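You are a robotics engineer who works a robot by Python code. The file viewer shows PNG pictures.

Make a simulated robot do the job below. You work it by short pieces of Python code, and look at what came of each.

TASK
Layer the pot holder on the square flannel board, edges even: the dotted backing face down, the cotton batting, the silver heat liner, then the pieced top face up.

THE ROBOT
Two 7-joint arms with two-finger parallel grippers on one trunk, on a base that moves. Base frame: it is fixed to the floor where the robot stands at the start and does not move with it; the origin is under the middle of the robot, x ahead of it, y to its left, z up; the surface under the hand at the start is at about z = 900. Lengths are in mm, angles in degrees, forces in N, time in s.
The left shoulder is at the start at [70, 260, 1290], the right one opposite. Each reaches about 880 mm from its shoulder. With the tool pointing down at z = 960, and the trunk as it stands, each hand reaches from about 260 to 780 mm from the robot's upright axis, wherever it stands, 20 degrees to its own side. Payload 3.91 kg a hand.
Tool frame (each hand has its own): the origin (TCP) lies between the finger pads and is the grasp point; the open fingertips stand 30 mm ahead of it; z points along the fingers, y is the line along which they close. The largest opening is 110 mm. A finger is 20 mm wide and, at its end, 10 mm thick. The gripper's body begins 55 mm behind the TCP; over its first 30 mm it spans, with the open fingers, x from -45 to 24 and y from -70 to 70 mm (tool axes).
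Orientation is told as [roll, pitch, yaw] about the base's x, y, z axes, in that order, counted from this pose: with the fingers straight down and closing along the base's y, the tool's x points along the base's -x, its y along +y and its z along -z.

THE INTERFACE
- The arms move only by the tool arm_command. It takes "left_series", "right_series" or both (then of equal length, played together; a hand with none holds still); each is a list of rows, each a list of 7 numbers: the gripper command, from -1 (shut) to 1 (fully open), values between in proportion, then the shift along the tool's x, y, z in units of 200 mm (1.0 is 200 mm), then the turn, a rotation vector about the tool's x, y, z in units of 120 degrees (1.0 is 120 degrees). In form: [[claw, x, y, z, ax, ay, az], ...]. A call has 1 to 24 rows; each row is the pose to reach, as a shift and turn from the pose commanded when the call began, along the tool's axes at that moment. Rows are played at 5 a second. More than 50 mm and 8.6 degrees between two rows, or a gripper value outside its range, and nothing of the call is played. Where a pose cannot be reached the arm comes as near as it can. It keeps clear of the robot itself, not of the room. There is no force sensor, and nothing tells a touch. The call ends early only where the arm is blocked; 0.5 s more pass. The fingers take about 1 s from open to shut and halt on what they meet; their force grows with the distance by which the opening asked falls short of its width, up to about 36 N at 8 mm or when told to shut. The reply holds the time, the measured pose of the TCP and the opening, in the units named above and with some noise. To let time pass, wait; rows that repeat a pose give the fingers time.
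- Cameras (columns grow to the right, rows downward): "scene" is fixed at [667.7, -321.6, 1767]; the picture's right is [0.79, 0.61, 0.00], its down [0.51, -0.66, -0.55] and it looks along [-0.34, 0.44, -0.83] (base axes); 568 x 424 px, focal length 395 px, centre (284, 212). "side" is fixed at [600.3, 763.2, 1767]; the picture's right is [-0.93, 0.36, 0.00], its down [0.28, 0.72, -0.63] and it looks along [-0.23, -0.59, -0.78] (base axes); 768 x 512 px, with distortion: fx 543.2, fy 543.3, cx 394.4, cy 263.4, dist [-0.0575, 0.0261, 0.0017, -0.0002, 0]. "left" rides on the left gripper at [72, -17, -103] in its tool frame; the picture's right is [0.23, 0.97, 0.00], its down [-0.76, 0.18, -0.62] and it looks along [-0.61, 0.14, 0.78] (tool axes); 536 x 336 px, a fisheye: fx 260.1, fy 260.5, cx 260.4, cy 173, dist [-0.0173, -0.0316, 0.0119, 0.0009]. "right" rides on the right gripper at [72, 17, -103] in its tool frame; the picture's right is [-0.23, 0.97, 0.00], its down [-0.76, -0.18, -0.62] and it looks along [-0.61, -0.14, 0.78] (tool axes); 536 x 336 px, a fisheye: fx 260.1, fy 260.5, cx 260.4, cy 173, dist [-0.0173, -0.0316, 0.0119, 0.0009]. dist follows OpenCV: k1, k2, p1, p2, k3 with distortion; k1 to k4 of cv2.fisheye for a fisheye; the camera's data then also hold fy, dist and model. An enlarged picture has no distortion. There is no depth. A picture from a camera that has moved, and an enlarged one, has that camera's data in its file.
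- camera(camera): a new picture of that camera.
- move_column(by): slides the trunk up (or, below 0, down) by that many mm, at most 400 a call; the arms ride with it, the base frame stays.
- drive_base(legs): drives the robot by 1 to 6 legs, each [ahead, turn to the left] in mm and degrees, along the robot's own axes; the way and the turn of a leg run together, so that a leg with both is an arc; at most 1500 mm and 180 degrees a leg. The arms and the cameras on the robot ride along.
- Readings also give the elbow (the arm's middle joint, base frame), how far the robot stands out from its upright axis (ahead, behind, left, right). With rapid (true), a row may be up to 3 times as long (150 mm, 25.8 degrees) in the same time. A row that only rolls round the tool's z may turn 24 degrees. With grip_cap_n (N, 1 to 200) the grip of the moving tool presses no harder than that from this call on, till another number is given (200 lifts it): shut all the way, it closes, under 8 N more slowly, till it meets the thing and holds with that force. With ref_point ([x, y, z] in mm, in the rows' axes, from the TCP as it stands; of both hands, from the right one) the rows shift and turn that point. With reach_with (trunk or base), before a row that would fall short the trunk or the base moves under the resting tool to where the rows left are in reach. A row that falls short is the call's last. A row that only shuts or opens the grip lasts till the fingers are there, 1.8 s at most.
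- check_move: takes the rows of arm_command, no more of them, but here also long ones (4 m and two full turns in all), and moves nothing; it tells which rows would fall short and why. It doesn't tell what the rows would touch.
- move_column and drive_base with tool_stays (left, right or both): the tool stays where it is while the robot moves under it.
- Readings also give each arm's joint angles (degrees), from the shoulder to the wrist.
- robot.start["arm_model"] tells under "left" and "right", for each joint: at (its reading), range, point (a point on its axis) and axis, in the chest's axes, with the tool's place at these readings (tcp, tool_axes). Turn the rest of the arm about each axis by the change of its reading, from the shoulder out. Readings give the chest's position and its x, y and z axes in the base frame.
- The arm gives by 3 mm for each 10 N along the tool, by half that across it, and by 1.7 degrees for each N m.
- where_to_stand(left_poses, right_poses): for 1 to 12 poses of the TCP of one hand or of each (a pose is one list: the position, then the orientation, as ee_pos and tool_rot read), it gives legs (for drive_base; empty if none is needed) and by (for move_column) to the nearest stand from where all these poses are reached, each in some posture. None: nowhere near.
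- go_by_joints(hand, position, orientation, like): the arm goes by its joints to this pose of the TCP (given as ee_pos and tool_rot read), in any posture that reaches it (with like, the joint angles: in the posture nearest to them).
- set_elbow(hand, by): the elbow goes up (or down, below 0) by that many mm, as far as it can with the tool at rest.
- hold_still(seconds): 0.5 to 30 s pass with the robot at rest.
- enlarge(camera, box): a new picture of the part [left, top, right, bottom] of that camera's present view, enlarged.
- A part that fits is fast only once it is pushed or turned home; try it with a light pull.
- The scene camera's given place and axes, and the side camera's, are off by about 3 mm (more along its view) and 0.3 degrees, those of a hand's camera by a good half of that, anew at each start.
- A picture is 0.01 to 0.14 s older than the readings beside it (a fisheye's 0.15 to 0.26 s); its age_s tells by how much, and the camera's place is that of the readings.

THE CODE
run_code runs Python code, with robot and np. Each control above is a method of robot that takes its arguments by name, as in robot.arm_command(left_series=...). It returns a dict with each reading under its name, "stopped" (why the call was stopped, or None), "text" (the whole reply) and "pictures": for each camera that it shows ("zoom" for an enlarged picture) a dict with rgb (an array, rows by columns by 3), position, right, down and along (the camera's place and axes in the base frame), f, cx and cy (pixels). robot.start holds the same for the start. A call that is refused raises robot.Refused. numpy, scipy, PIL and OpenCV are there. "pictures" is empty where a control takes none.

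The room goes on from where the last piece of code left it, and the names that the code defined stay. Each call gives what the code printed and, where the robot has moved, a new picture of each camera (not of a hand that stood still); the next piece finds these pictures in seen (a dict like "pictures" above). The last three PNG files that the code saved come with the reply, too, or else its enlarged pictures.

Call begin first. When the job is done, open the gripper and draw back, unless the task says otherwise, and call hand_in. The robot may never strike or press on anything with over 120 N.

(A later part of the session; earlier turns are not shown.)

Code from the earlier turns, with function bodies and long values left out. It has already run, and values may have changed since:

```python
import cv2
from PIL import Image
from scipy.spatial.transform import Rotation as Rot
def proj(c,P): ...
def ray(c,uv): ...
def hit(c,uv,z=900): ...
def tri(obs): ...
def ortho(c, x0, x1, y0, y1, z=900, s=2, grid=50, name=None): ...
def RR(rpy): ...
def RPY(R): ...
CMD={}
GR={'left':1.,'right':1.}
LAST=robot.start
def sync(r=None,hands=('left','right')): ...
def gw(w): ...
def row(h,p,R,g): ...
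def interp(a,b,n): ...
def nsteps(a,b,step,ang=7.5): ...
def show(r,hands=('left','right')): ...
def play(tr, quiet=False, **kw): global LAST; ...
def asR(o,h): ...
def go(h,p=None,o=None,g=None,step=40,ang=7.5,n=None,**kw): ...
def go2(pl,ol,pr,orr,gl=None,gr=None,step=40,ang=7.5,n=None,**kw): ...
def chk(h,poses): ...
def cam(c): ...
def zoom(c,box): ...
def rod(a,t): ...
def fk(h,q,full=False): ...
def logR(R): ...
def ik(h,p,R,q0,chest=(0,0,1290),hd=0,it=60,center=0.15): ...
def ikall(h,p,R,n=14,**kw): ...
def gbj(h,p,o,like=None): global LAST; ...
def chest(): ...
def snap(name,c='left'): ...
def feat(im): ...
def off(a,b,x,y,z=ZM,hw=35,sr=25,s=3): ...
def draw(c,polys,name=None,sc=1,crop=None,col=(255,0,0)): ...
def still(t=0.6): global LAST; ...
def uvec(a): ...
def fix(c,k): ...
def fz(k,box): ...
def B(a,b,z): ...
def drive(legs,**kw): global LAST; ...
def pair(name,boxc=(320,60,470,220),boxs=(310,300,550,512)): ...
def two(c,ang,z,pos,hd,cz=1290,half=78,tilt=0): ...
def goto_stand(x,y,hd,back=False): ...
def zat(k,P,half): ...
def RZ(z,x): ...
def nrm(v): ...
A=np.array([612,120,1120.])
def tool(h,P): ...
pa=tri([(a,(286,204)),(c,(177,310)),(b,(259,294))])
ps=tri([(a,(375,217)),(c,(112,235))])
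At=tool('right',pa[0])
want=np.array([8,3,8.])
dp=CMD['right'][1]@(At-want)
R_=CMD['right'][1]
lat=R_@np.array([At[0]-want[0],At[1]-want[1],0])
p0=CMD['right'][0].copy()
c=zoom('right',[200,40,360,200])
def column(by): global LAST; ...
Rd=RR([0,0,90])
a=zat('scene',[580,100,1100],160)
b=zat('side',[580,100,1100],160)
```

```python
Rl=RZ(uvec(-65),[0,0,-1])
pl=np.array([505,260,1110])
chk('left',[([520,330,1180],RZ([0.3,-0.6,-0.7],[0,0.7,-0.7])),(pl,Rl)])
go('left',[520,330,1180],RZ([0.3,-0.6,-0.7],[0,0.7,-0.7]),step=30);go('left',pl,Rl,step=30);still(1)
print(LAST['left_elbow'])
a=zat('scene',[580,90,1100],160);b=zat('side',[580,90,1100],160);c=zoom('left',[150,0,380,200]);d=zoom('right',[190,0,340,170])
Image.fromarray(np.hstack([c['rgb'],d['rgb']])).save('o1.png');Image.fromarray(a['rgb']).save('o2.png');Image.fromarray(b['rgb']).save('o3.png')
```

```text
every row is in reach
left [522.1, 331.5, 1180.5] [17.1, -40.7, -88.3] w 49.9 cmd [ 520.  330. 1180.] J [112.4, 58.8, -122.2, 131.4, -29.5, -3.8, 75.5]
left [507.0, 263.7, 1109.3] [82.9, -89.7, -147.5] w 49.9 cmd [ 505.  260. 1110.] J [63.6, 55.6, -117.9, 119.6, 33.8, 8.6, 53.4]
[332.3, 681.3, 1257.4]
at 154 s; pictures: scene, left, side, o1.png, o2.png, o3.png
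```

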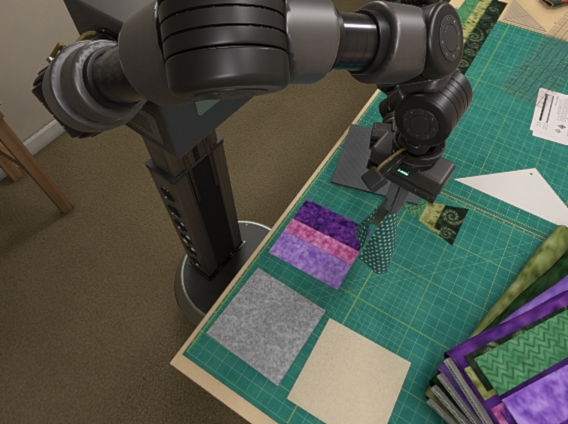

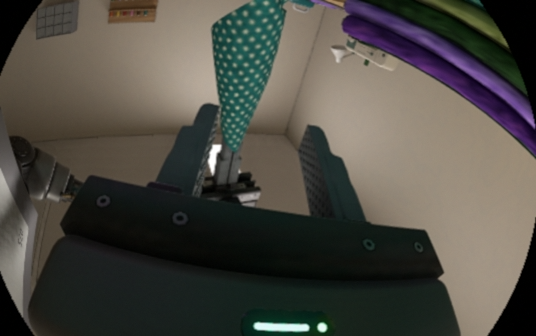

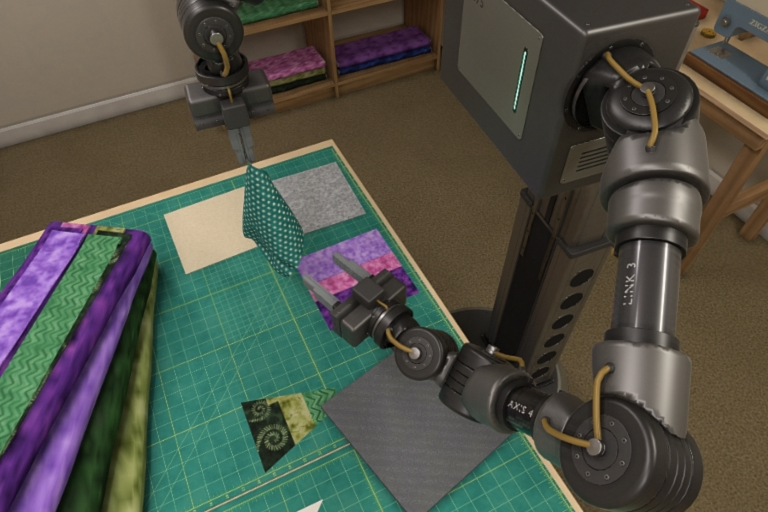

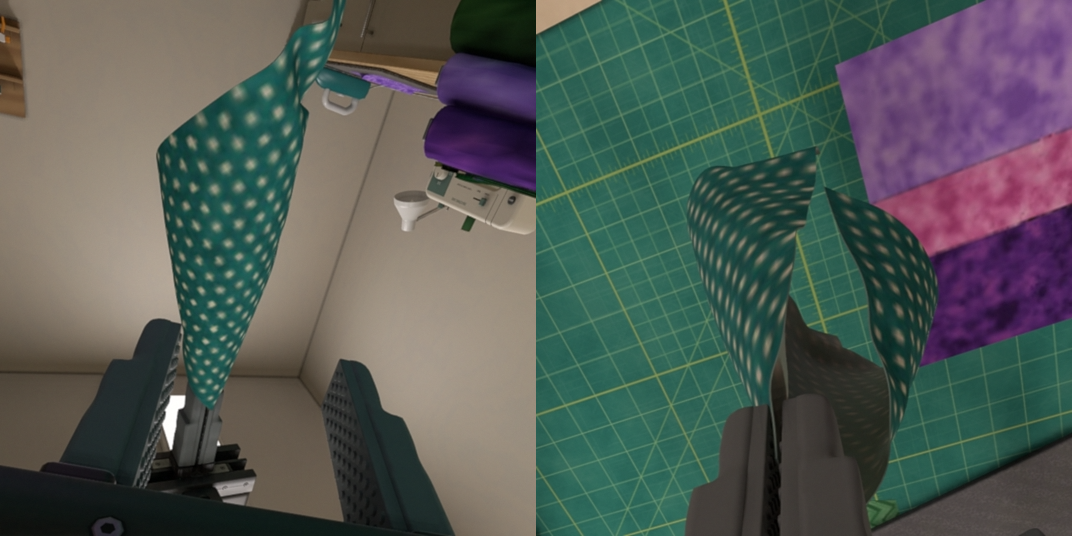

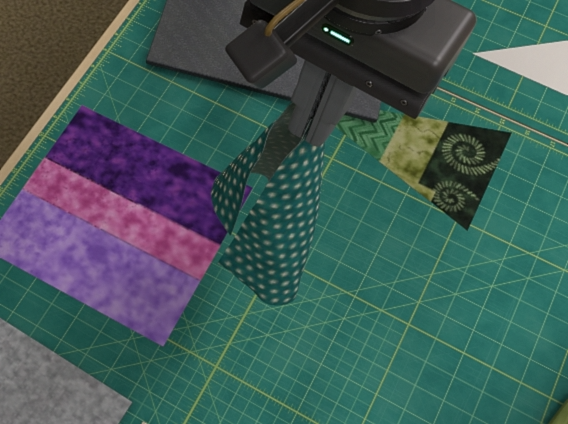

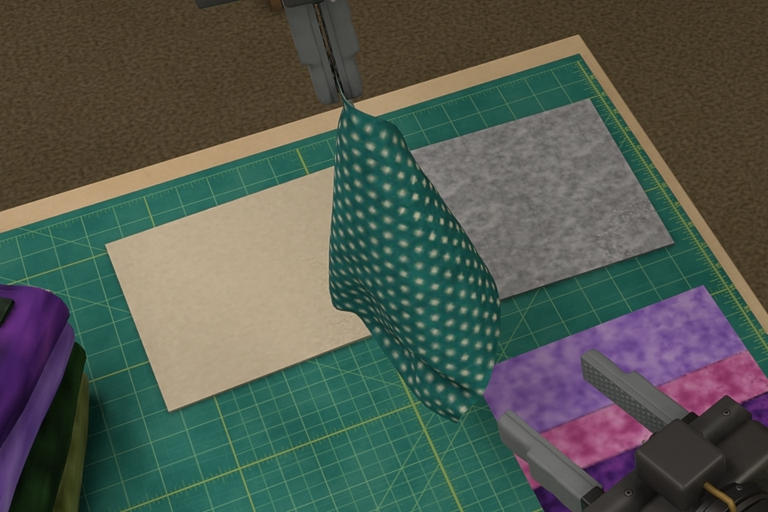

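```python
print('D',tri([(a,(219,263)),(d,(284,147))]))
print('B',tri([(a,(229,236)),(d,(290,186))]))
print('Bedge low',tri([(a,(212,195)),(d,(400,280))]))
print('Bedge up',tri([(a,(250,175)),(d,(333,290))]),tri([(a,(268,125)),(d,(355,400))]))
print('C',tri([(b,(460,421)),(c,(345,-20))]))
```

```text
D (array([ 559.87211073,   44.72119652, 1064.46242433]), [array([0.4, 0. ]), array([ 0.5, -0.4])])
B (array([ 559.47111957,   52.41165365, 1094.4543975 ]), [array([1.9, 0.4]), array([ 3.3, -2.5])])
Bedge low (array([ 514.32407463,  121.22356924, 1015.22443706]), [array([-0.4, -0.2]), array([-0.8,  0.3])])
Bedge up (array([ 552.81508975,   75.49091849, 1142.90128688]), [array([1.5, 0.2]), array([ 2.6, -2. ])]) (array([ 551.94735092,   88.52614012, 1189.83603798]), [array([ 5.2, -0.5]), array([ 8.6, -9.5])])
C (array([ 566.33309495,  153.06482527, 1002.37396459]), [array([-2. ,  3.5]), array([-7.2,  2.7])])
at 154 s; pictures: none, as the robot has not moved
```

```python
def rot(ax,deg): return Rot.from_rotvec(nrm(ax)*np.radians(deg)).as_matrix()
def tipgo(h,tip,R,**kw): return go(h,np.array(tip,float)-30*R[:,2],R,**kw)
tipR=np.array([580,80,1220.])
def look3(P=(580,90,1100),half=150):
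    a=zat('scene',P,half);b=zat('side',P,half);c=zoom('left',[130,0,400,200])
    f=lambda im:cv2.resize(im,(int(im.shape[1]*424/im.shape[0]),424))
    return (a,b,c),np.hstack([f(a['rgb']),f(b['rgb'])[:,60:-60],f(c['rgb'])])
for i,R in enumerate([rot([0,1,0],-45)@Rd, rot([1,0,0],45)@Rd, rot([1,0,0],-22)@Rd]):
    tipgo('right',tipR,R,ang=4);still(1.2)
    _,im=look3();Image.fromarray(im).save('o%d.png'%(i+1))
```

```text
right [558.4, 79.8, 1242.6] [-45.0, -0.1, 90.0] w 1.7 cmd [ 558.8   80.  1241.2] J [133.1, -8.0, -122.4, 127.2, -64.8, -20.3, 131.6]
right [579.9, 56.8, 1242.7] [0.1, -45.1, 89.9] w 1.7 cmd [ 580.    58.8 1241.2] J [111.3, 34.6, -113.6, 108.9, -27.1, 21.1, 87.4]
right [580.5, 91.0, 1247.2] [0.0, 21.9, 90.1] w 1.7 cmd [ 580.    91.2 1247.8] J [128.1, -18.7, -131.7, 78.9, -71.2, 46.1, 82.2]
at 170 s; pictures: scene, right, side, o1.png, o2.png, o3.png
```

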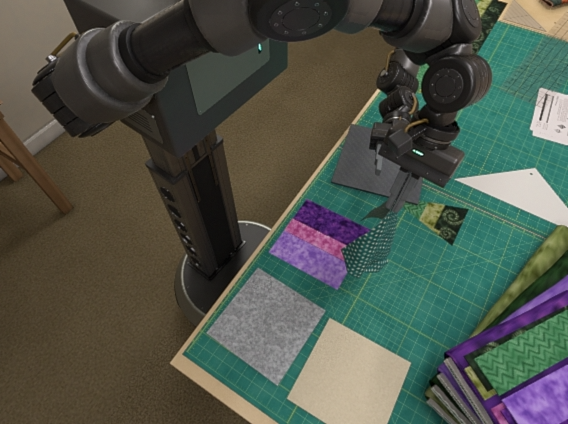

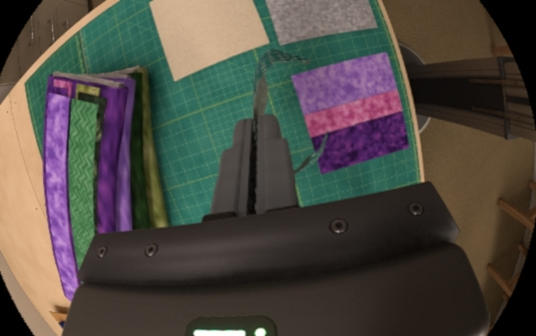

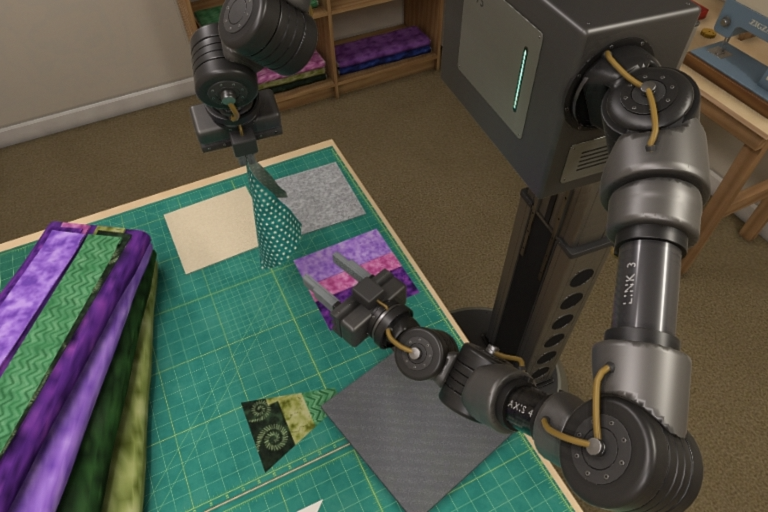

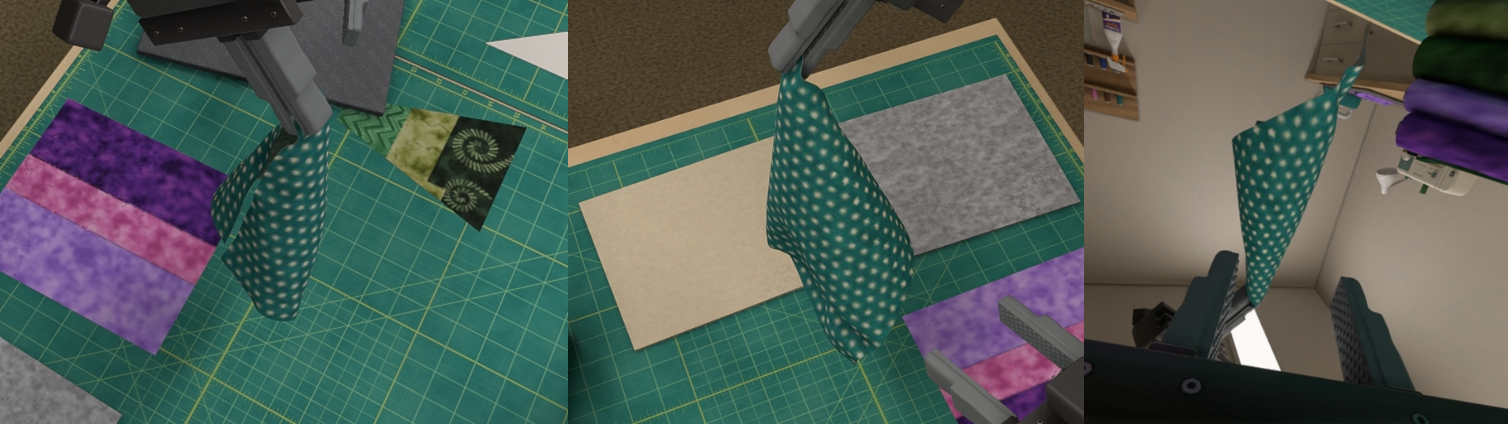

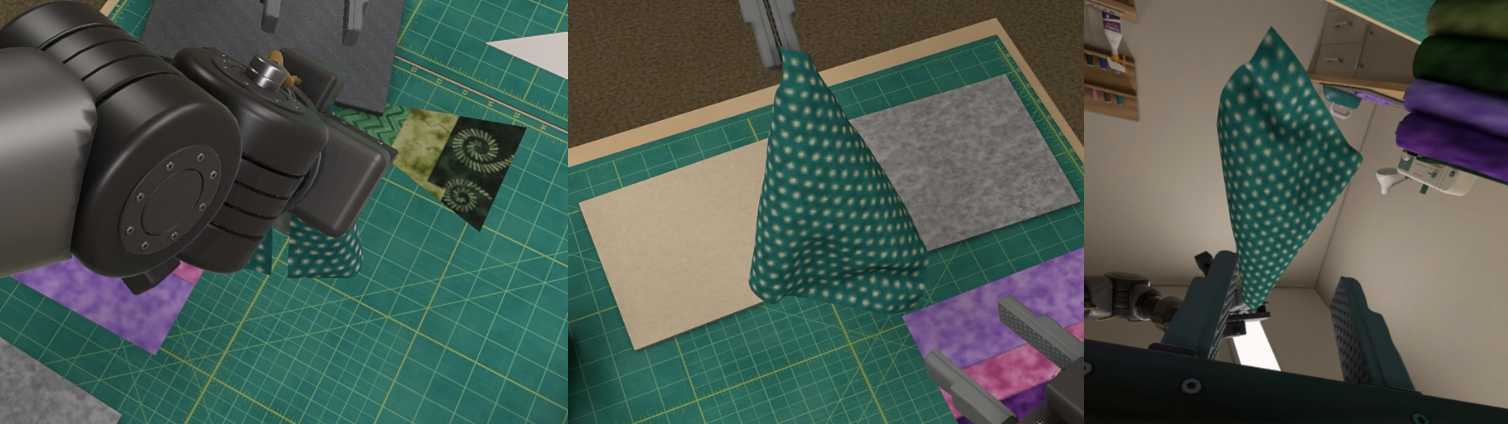

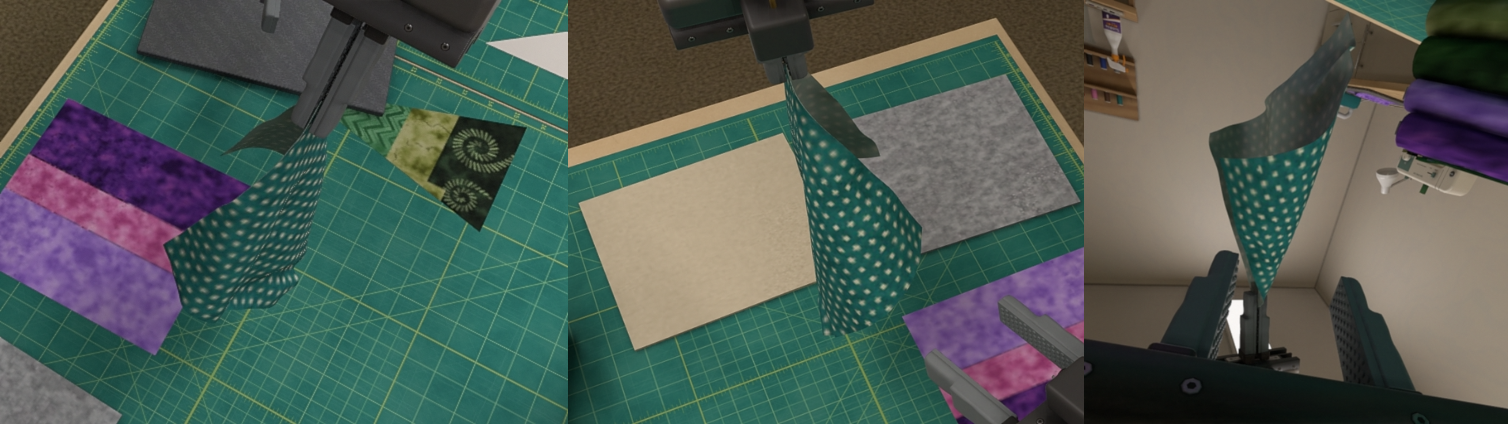

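```python
a=zat('scene',[550,110,1130],110);b=zat('side',[550,110,1130],110);c=zoom('left',[180,0,330,160]);d=zoom('right',[230,100,370,220])
Image.fromarray(np.hstack([c['rgb'],d['rgb']])).save('o1.png');Image.fromarray(a['rgb']).save('o2.png');Image.fromarray(b['rgb']).save('o3.png')
```

```text
at 170 s; pictures: o1.png, o2.png, o3.png
```

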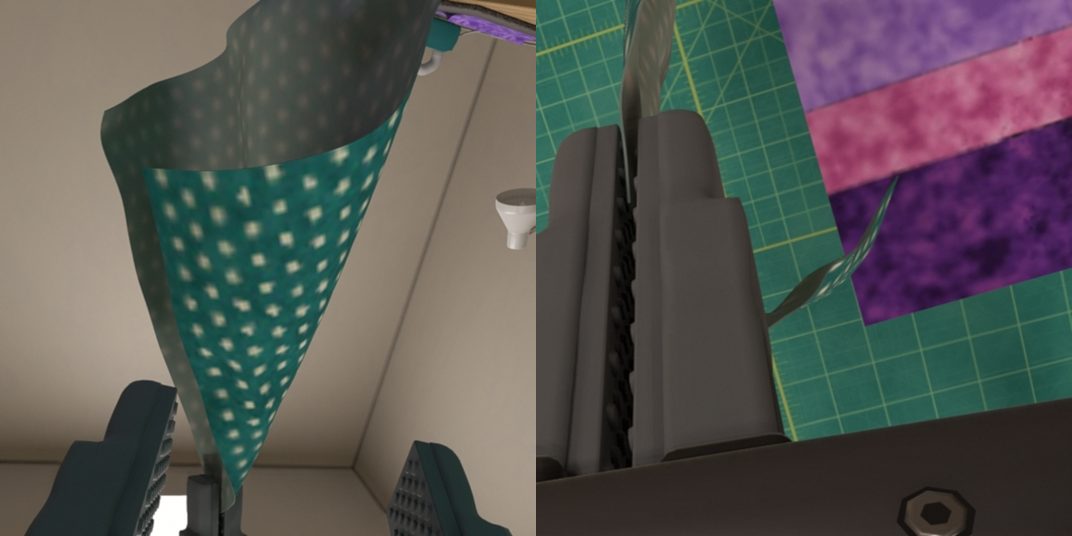

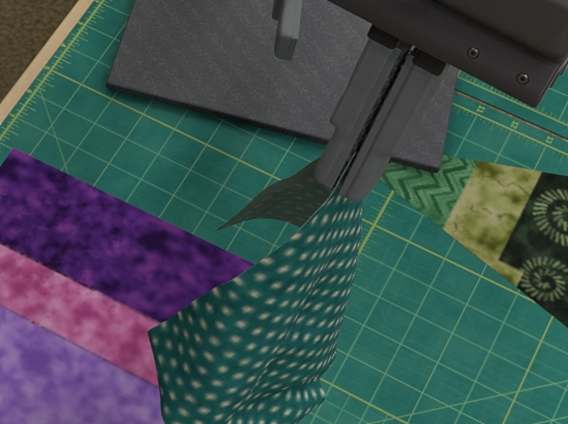

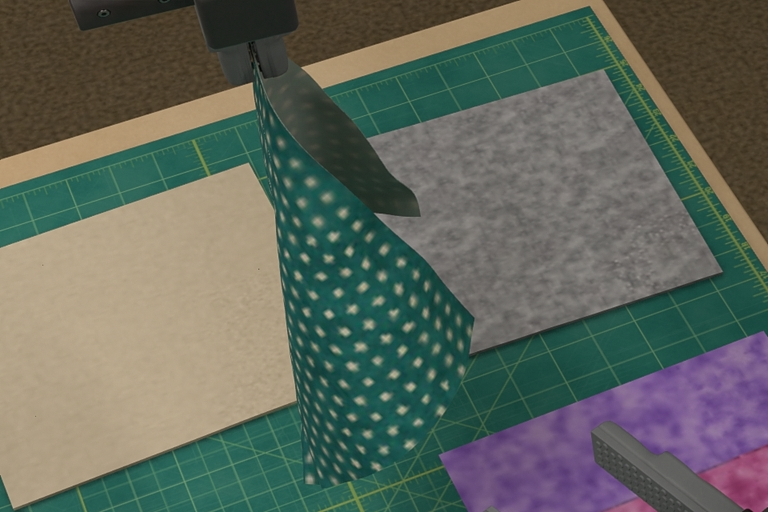

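```python
pb=tri([(a,(218,229)),(b,(474,318)),(c,(144,169)),(d,(362,174))]);print(pb)
def curve(c1,pts1,c2,pts2):
    P2=np.array(pts2,float);t=np.linspace(0,len(P2)-1,60);dense=np.stack([np.interp(t,np.arange(len(P2)),P2[:,i]) for i in (0,1)],1)
    out=[]
    for uv in pts1:
        rs=[tri([(c1,uv),(c2,q)]) for q in dense]
        P,res=min(rs,key=lambda r:np.linalg.norm(r[1][0])+np.linalg.norm(r[1][1]));out.append(P);print(np.round(P,1),res)
    return np.array(out)
print('BC');curve(c,[(190,169),(240,169),(300,159),(380,125)],b,[(474,318),(470,360),(440,415),(385,465),(345,483),(305,484)])
print('BA');curve(c,[(155,220),(170,290),(195,390)],b,[(474,318),(430,272),(380,218),(320,165),(280,120),(255,75)])
```

```text
(array([ 519.47824244,  112.95158817, 1080.96600314]), [array([1. , 1.2]), array([-0.2,  3.2]), array([-4.6,  3.9]), array([-0.5, -1.9])])
BC
[ 528.6  131.6 1074.3] [array([-0.8,  0.2]), array([-0.4,  0.4])]
[ 539.8  143.1 1070. ] [array([ 0.9, -0.2]), array([ 0.5, -0.4])]
[ 554.   150.9 1063.6] [array([ 0.7, -0.1]), array([ 0.3, -0.3])]
[ 575.1  154.  1051.2] [array([ 0.3, -0. ]), array([ 0.1, -0.1])]
BA
[ 533.2   90.8 1099.3] [array([ 0.1, -0. ]), array([0.1, 0. ])]
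[ 536.1  106.6 1118.1] [array([0.1, 0. ]), array([ 0.1, -0. ])]
[ 547.6  116.1 1152.5] [array([-0.1,  0. ]), array([-0. ,  0.1])]
at 170 s; pictures: none, as the robot has not moved
```

```python
Rr0=CMD['right'][1].copy();Brel=pb[0]-tipR
sd=nrm([0.5,0.81,-0.3]);tp=nrm([0.35,-0.05,0.93]);tp=nrm(tp-sd*(tp@sd))
RgB=RZ(0.94*sd+0.34*tp,-tp)
for tip in ([580,80,1240],[620,150,1240],[620,220,1240],[580,200,1240],[660,150,1240]):
  s=''
  for dl in (-60,-75,-90,-105):
    Q=rot([0,0,1],dl);R=Q@Rr0
    q,e,m=ik('right',np.array(tip)-30*R[:,2],R,LAST['right_joint angles'],**chest())
    Rl_=Q@RgB;P=np.array(tip)+Q@Brel
    q2,e2,m2=ik('left',P-60*Rl_[:,2],Rl_,LAST['left_joint angles'],**chest())
    s+='  %d: R %d/%d(J7 %d) L %d/%d'%(dl,m,e,q[6],m2,e2)
  print(tip,s)
```

```text
[580, 80, 1240]   -60: R 1/0(J7 126) L 24/0  -75: R 6/0(J7 138) L 22/0  -90: R 8/0(J7 150) L 26/0  -105: R 3/0(J7 166) L 34/0
[620, 150, 1240]   -60: R 0/91(J7 160) L 22/0  -75: R 0/71(J7 169) L 24/0  -90: R 0/44(J7 172) L 30/0  -105: R 0/0(J7 170) L 41/0
[620, 220, 1240]   -60: R 0/105(J7 172) L 19/0  -75: R 0/93(J7 172) L 23/0  -90: R 0/79(J7 172) L 31/0  -105: R 0/65(J7 172) L 43/0
[580, 200, 1240]   -60: R 0/60(J7 163) L 14/0  -75: R 0/40(J7 170) L 17/0  -90: R 0/33(J7 171) L 24/0  -105: R 0/7(J7 172) L 35/0
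[660, 150, 1240]   -60: R 0/132(J7 172) L 28/0  -75: R 0/123(J7 172) L 30/0  -90: R 0/110(J7 172) L 37/0  -105: R 0/92(J7 172) L 49/0
at 170 s; pictures: none, as the robot has not moved
```

```python
Q=rot([0,0,1],-85);tipR=np.array([565,50,1235.])
R=Q@Rr0
print(ik('right',tipR-30*R[:,2],R,LAST['right_joint angles'],**chest()))
tipgo('right',np.array([575,60,1230.]),rot([0,0,1],-40)@Rr0,ang=4)
tipgo('right',tipR,R,ang=4)
Bp=tipR+Q@Brel;Rl=Q@RgB;print(Bp,Rl)
pre=Bp+Q@(24*sd+16*tp)-(30+65)*Rl[:,2]
chk('left',[(pre,Rl)])
go('left',pre,Rl,g=gw(36),step=20,ang=5);still(1.2)
a=zat('scene',Bp,100);b=zat('side',Bp,100);c=zoom('left',[180,20,340,180])
Image.fromarray(c['rgb']).save('o1.png');Image.fromarray(a['rgb']).save('o2.png');Image.fromarray(b['rgb']).save('o3.png')
```

```text
(array([ 121.7661238 ,   -3.36690089, -127.08183898,   72.52889781,
        -76.38245533,   61.66874969,  149.67251278]), np.float64(7.233606944259784e-13), np.float64(7.617544672718097))
right [583.7, 68.7, 1256.9] [-0.2, 22.0, 49.8] w 1.7 cmd [ 582.2   68.6 1257.8] J [125.8, -17.6, -138.9, 69.7, -73.8, 62.7, 107.3]
right [576.1, 50.1, 1261.7] [0.0, 22.0, 5.0] w 1.7 cmd [ 576.2   51.  1262.8] J [121.6, -3.5, -127.0, 72.2, -76.7, 61.7, 149.3]
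[ 592.5513787   113.16337414 1095.96600314] [[ 0.1904263   0.51249085  0.83731174]
 [ 0.25080905  0.79921542 -0.54621381]
 [-0.94912204  0.31401884  0.02365429]]
every row is in reach
left [535.9, 147.8, 1099.7] [93.6, -71.7, -126.4] w 36.0 cmd [ 535.2  148.  1100.9] J [42.0, 26.7, -105.0, 120.0, 66.1, -28.6, 0.0]
at 180 s; pictures: scene, right, left, side, o1.png, o2.png, o3.png
```

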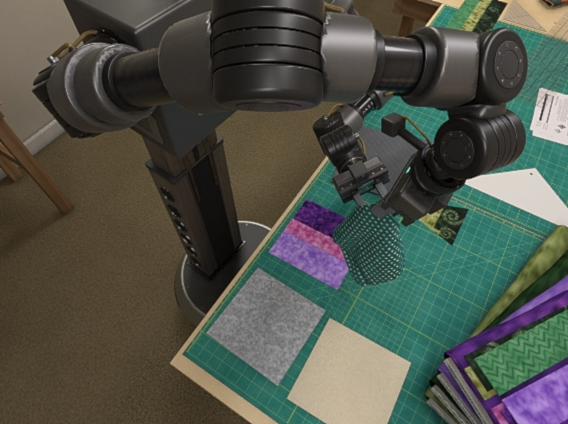

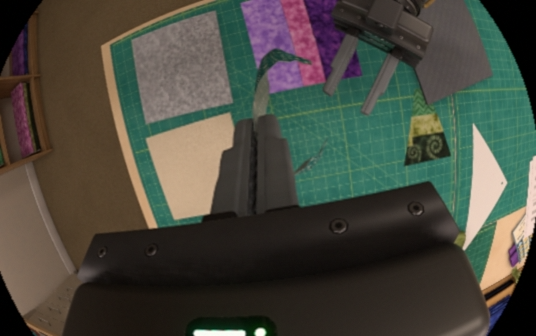

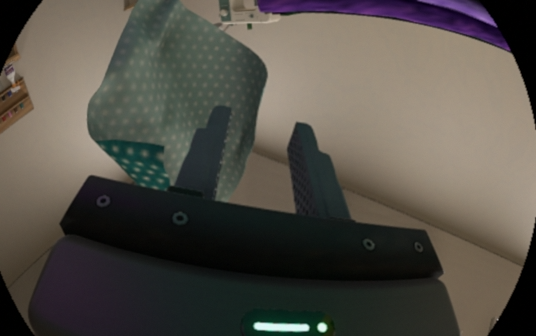

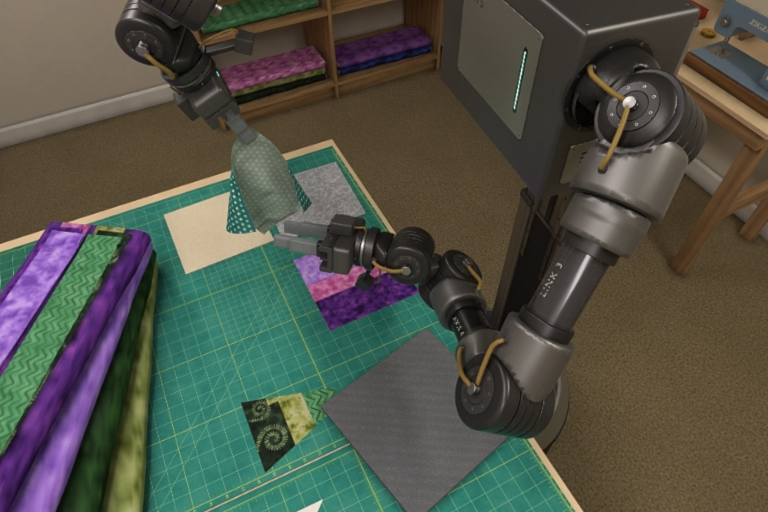

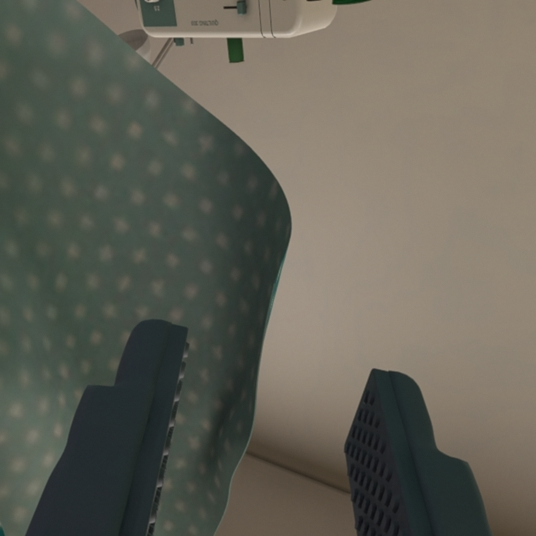

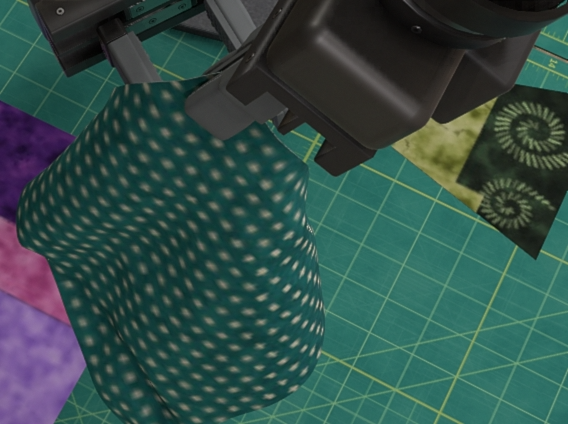

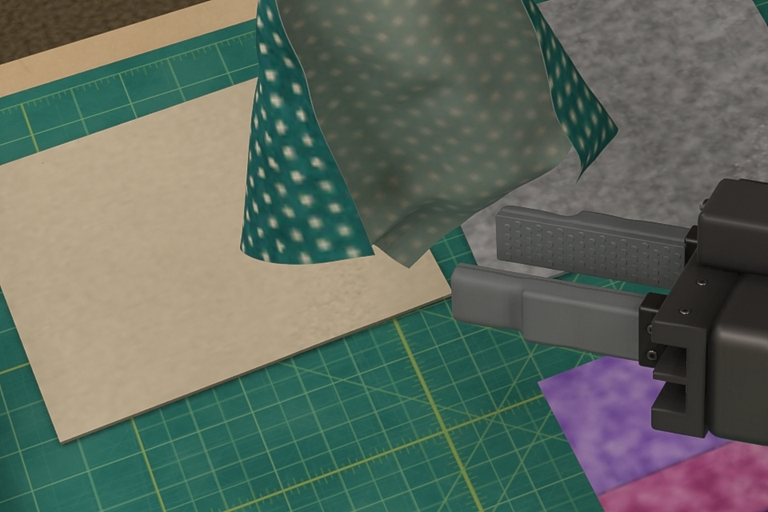

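```python
go('left',CMD['left'][0]+28*Rl[:,2],step=12);still(0.8)
b=zat('side',Bp,70);c=zoom('left',[200,50,330,180]);d=zoom('right',[270,90,390,200])
Image.fromarray(np.hstack([c['rgb'],d['rgb']])).save('o1.png');Image.fromarray(b['rgb']).save('o3.png')
print(tool('left',Bp),proj(b,Bp),proj(c,Bp),proj(d,Bp))
```

```text
left [558.4, 134.6, 1101.0] [93.7, -71.7, -126.4] w 36.0 cmd [ 558.6  132.7 1101.6] J [44.9, 24.5, -104.7, 115.4, 63.7, -30.5, 5.0]
[ 5.68218302 -2.09492544 40.33193339] [382.75272488 257.810954  ] [245.31500039 279.52364896] [236.43934658 235.40339037]
at 182 s; pictures: scene, left, side, o1.png, o3.png
```

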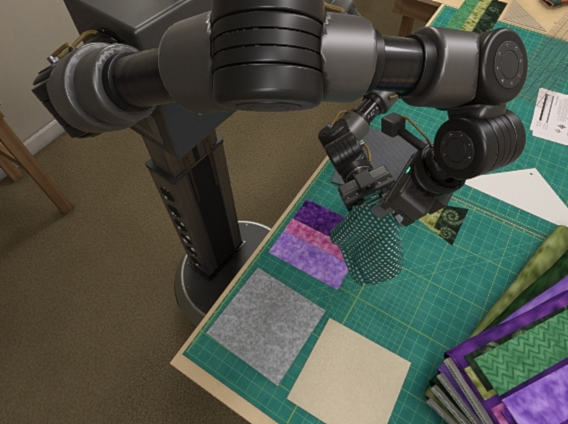

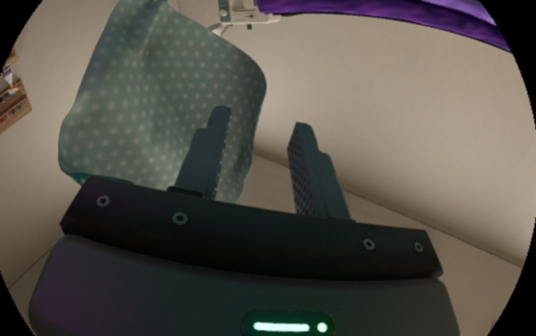

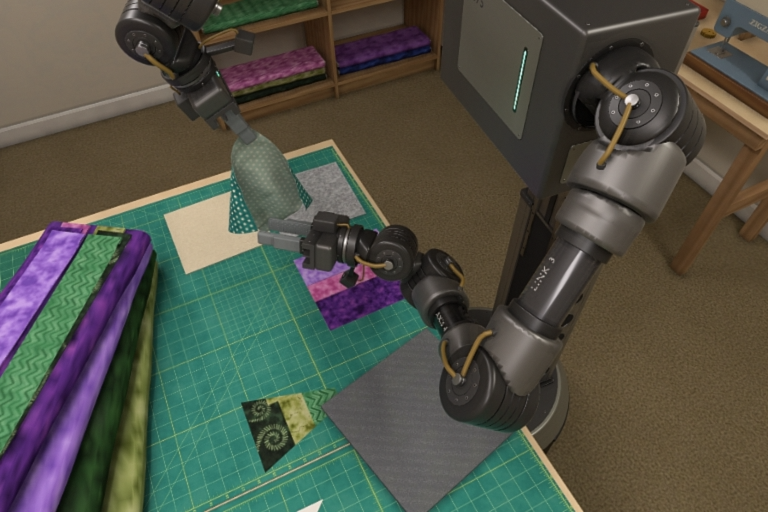

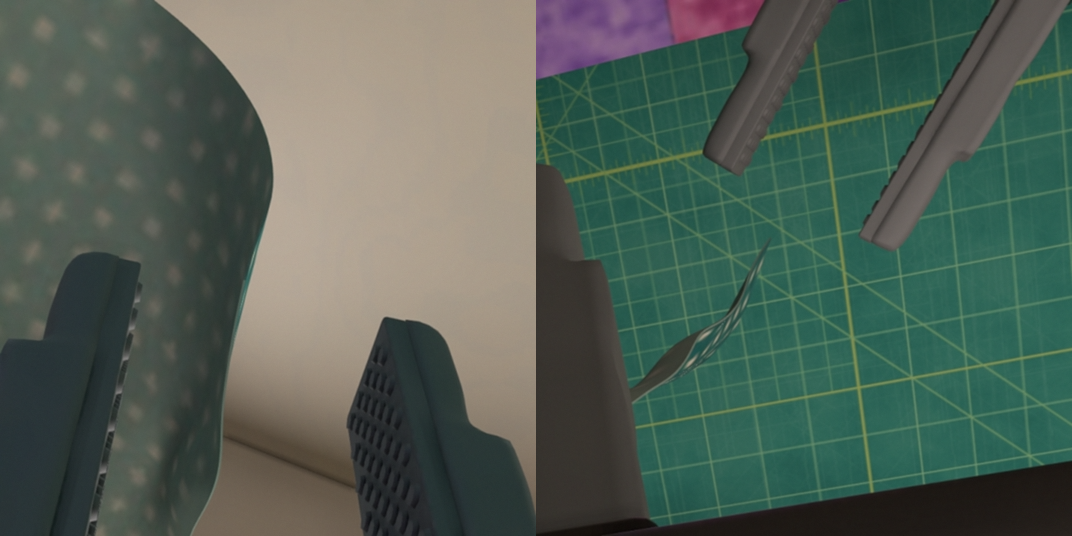

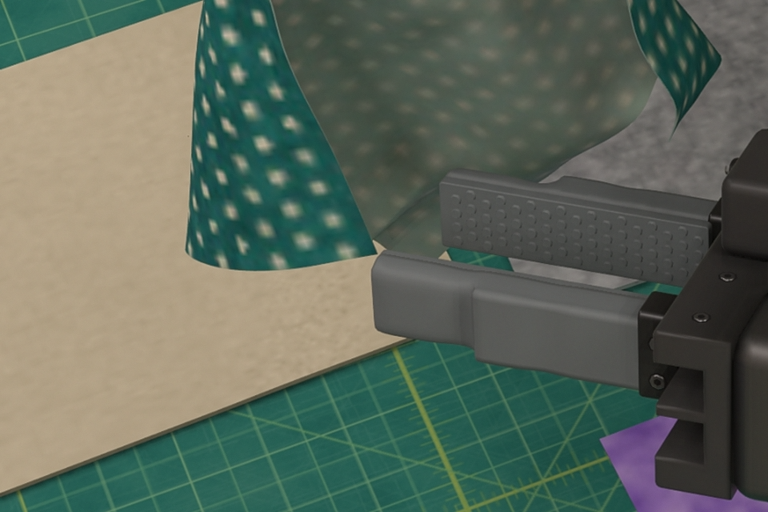

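```python
pb2=tri([(b,(378,254)),(c,(244,280)),(d,(235,239))]);Bt=tool('left',pb2[0]);print(pb2,Bt)
go('left',CMD['left'][0]+Rl@(Bt-np.array([5,0,10.])),step=8)
go('left',g=gw(12),n=2);go('left',g=-1,n=4);still(0.6)
b=zat('side',Bp,70);c=zoom('left',[200,50,330,180]);d=zoom('right',[270,90,390,200])
Image.fromarray(np.hstack([c['rgb'],d['rgb']])).save('o1.png');Image.fromarray(b['rgb']).save('o3.png')
```

```text
(array([ 593.41198029,  112.36745332, 1096.75830716]), [array([0.4, 0.6]), array([0.6, 0.9]), array([-0.8,  0.1])]) [ 4.88915095 -2.04495309 41.50260567]
left [584.3, 114.3, 1101.4] [93.7, -71.7, -126.5] w 36.0 cmd [ 583.9  113.9 1101.8] J [47.0, 21.7, -102.9, 110.1, 59.7, -31.9, 10.1]
left [584.3, 114.6, 1101.3] [93.6, -71.7, -126.5] w 11.9 cmd [ 583.9  113.9 1101.8] J [47.1, 21.8, -102.9, 110.1, 59.6, -31.9, 10.2]
left [584.5, 114.7, 1101.2] [93.6, -71.7, -126.5] w 1.5 cmd [ 583.9  113.9 1101.8] J [47.1, 21.8, -102.9, 110.0, 59.6, -31.9, 10.3]
at 187 s; pictures: scene, left, side, o1.png, o3.png
```

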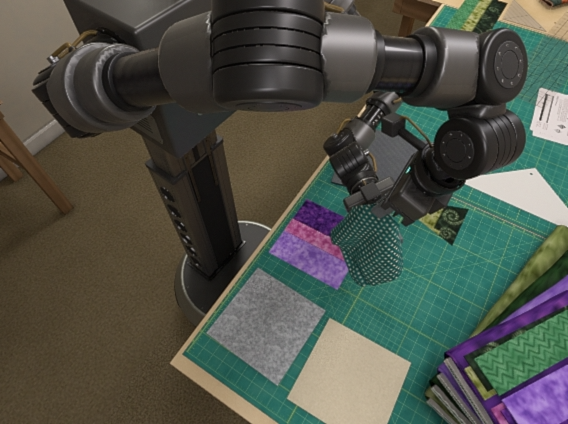

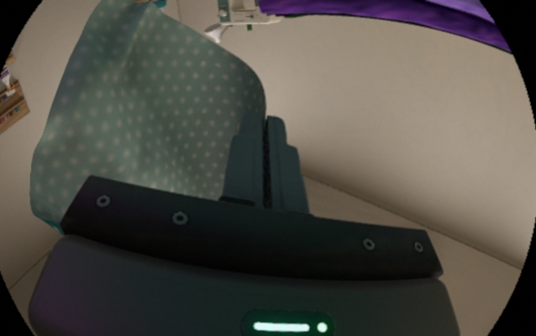

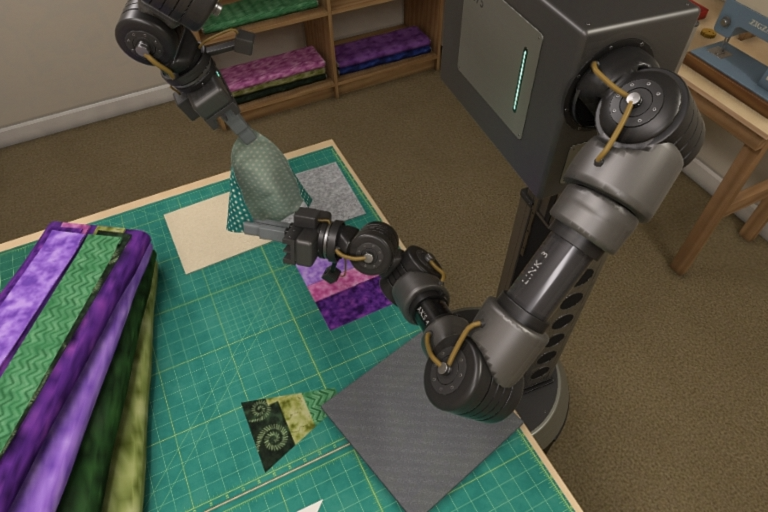

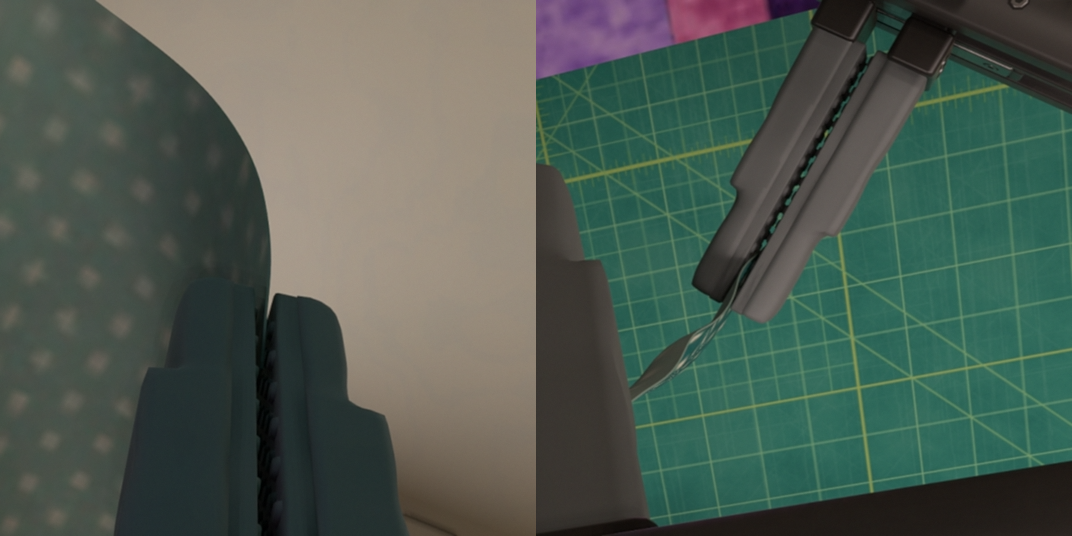

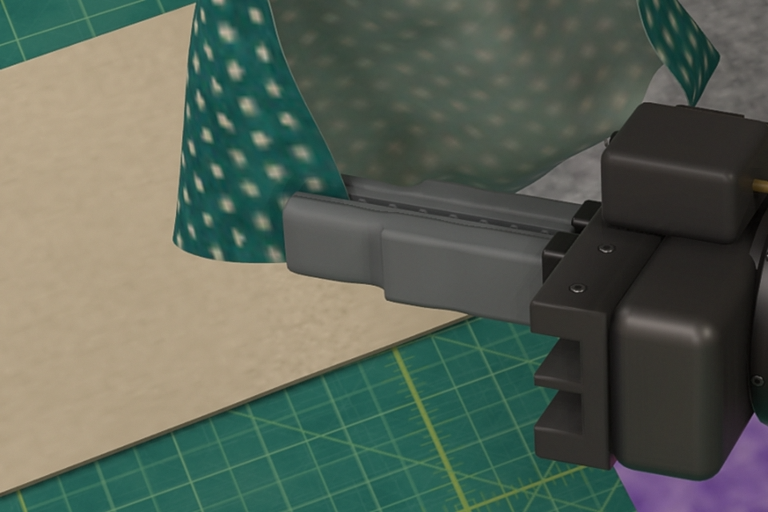

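```python
def tipof(h): return CMD[h][0]+30*CMD[h][1][:,2]
def tips2(tl,Rl,tr,Rr,step=15,ang=5,gl=None,gr=None,n=None,**kw):
    l0,r0=tipof('left'),tipof('right');tl=np.array(tl,float);tr=np.array(tr,float)
    n=n or max(nsteps((l0,CMD['left'][1]),(tl,Rl),step,ang),nsteps((r0,CMD['right'][1]),(tr,Rr),step,ang))
    L=interp((l0,CMD['left'][1]),(tl,Rl),n);R_=interp((r0,CMD['right'][1]),(tr,Rr),n)
    d0=np.linalg.norm(l0-r0);d1=np.linalg.norm(tl-tr);TL=[];TR=[]
    for i,((a,Ra),(b,Rb)) in enumerate(zip(L,R_)):
        t=(i+1)/n;mid=(a+b)/2;v=nrm(a-b)*(d0+(d1-d0)*t)/2
        TL.append((mid+v-30*Ra[:,2],Ra,GR['left'] if gl is None else gl));TR.append((mid-v-30*Rb[:,2],Rb,GR['right'] if gr is None else gr))
    return play({'left':TL,'right':TR},**kw)
def hands(c,ang,sep,inw=0,tilt=0):
    # c: midpoint of the fingertips; tilt>0: fingers point forward (along ang)
    c=np.array(c,float);u=uvec(ang);v=uvec(ang+90);T=rot(v,-tilt)
    return c+v*sep/2,T@rot(u,-inw)@RR([0,0,ang-90]),c-v*sep/2,T@rot(u,inw)@RR([0,0,ang+90])
tipgo('right',[570,45,1225],RR([0,0,70]),ang=5)
tl,Rl,tr,Rr=hands([575,120,1170],0,148,inw=20)
tips2(tl,Rl,tr,Rr);still(1.2)
a=zat('scene',[575,120,1090],150);b=zat('side',[575,120,1090],150)
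```

```text
right [571.0, 44.0, 1257.0] [-0.1, 0.1, 70.2] w 1.7 cmd [ 570.   45. 1255.] J [129.6, 6.2, -124.0, 99.8, -55.0, 34.0, 112.5]
left [575.9, 207.3, 1198.0] [0.4, -20.0, -89.6] w 1.5 cmd [ 575.   204.3 1198.2] J [114.6, 22.3, -115.4, 105.8, -47.9, 19.3, 88.2]
right [574.2, 35.8, 1199.0] [-0.2, -19.9, 89.9] w 1.7 cmd [ 575.    35.7 1198.2] J [120.3, 20.7, -125.0, 107.6, -38.4, 20.7, 91.5]
at 196 s; pictures: scene, right, left, side, 215_zoom.png, 216_zoom.png
```

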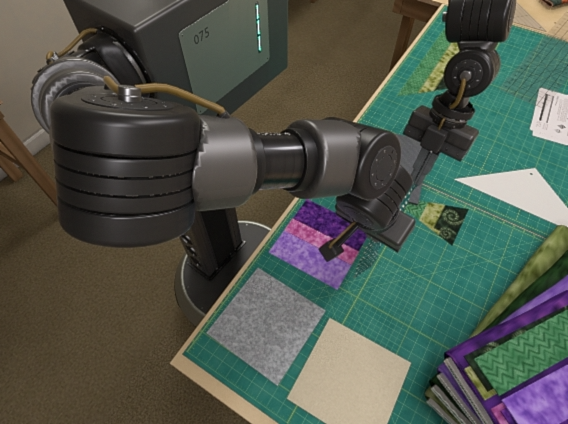

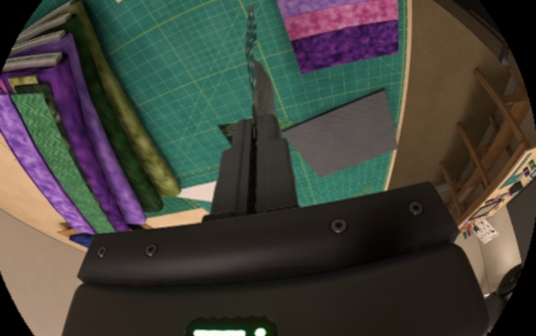

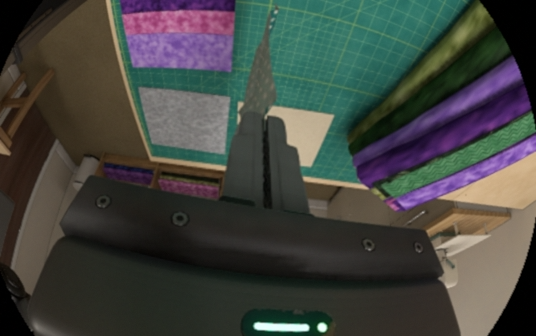

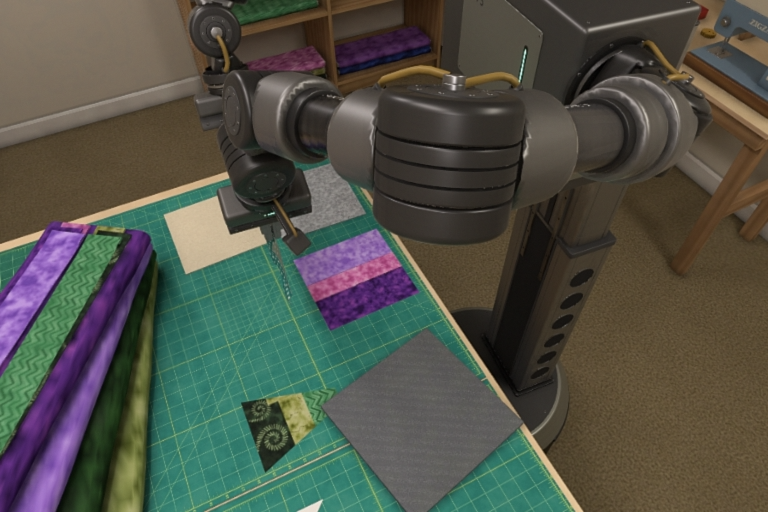

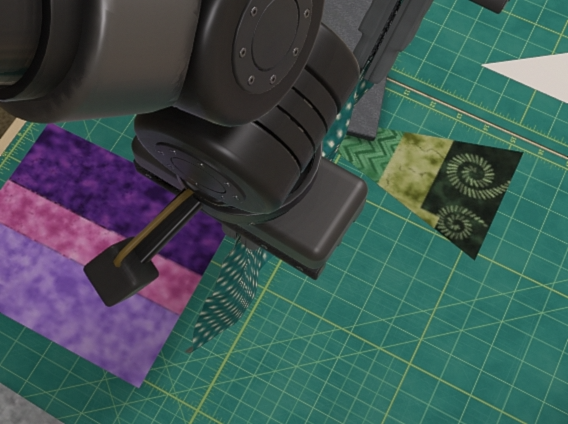

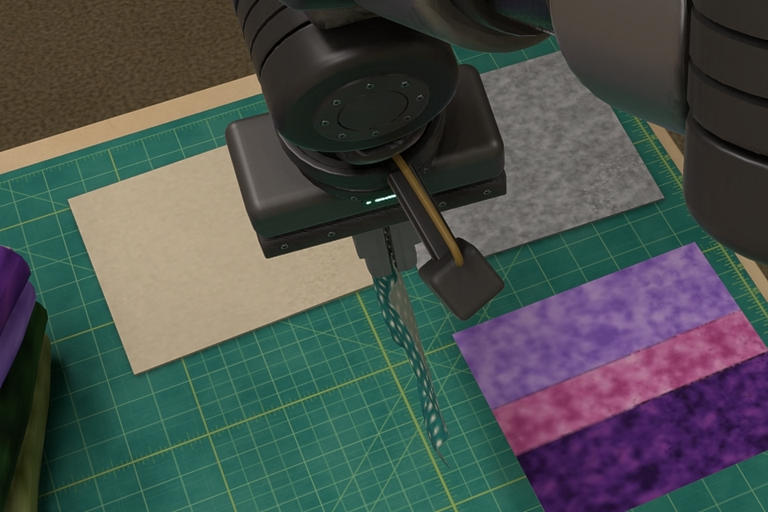

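```python
tips2(*hands([570,120,1165],0,162,inw=20),n=4)
def chk2(cfgs,**kw):
    for cfg in cfgs:
        tl,Rl,tr,Rr=cfg;o=[]
        for h,t,R in (('left',tl,Rl),('right',tr,Rr)):
            q,e,m=ik(h,t-30*R[:,2],R,LAST[h+'_joint angles'],**(kw or chest()));o.append(round(m) if e<1 else -round(e))
        print(np.round((tl+tr)/2),o)
drive([[0,36]])
chk2([hands(B(a,0,z),19,162,20,t) for a,z,t in [(-100,1100,0),(-50,1030,0),(75,925,0),(75,925,-25),(75,925,-40),(-100,1100,-15)]])
```

```text
left [568.8, 213.1, 1192.4] [0.3, -20.1, -89.7] w 1.5 cmd [ 570.   211.3 1193.2] J [114.3, 23.5, -115.4, 107.5, -47.8, 18.1, 88.2]
right [569.8, 27.8, 1193.3] [-0.2, -19.9, 89.9] w 1.7 cmd [ 570.    28.7 1193.2] J [120.0, 21.8, -125.3, 109.1, -38.3, 19.5, 91.3]
[60.5, 121.3, 36.2] [60.8, 120.7, 1377.1] [566.0, 284.0, 458.0, 452.0]
left [421.0, 493.5, 1193.5] [0.2, -20.2, -54.1] w 1.5 cmd [ 421.   493.5 1193.5] J [114.2, 23.4, -115.4, 107.3, -47.9, 18.2, 88.1]
right [527.7, 345.1, 1192.8] [-0.2, -20.1, 126.3] w 1.7 cmd [ 527.7  345.1 1192.8] J [119.9, 21.9, -125.2, 108.9, -38.2, 19.7, 90.7]
[ 331.  403. 1100.] [18, 10]
[ 378.  420. 1030.] [23, 21]
[496. 460. 925.] [24, 27]
[496. 460. 925.] [-77, 25]
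[496. 460. 925.] [-121, 24]
[ 331.  403. 1100.] [21, 18]
at 200 s; pictures: scene, right, left, side
```

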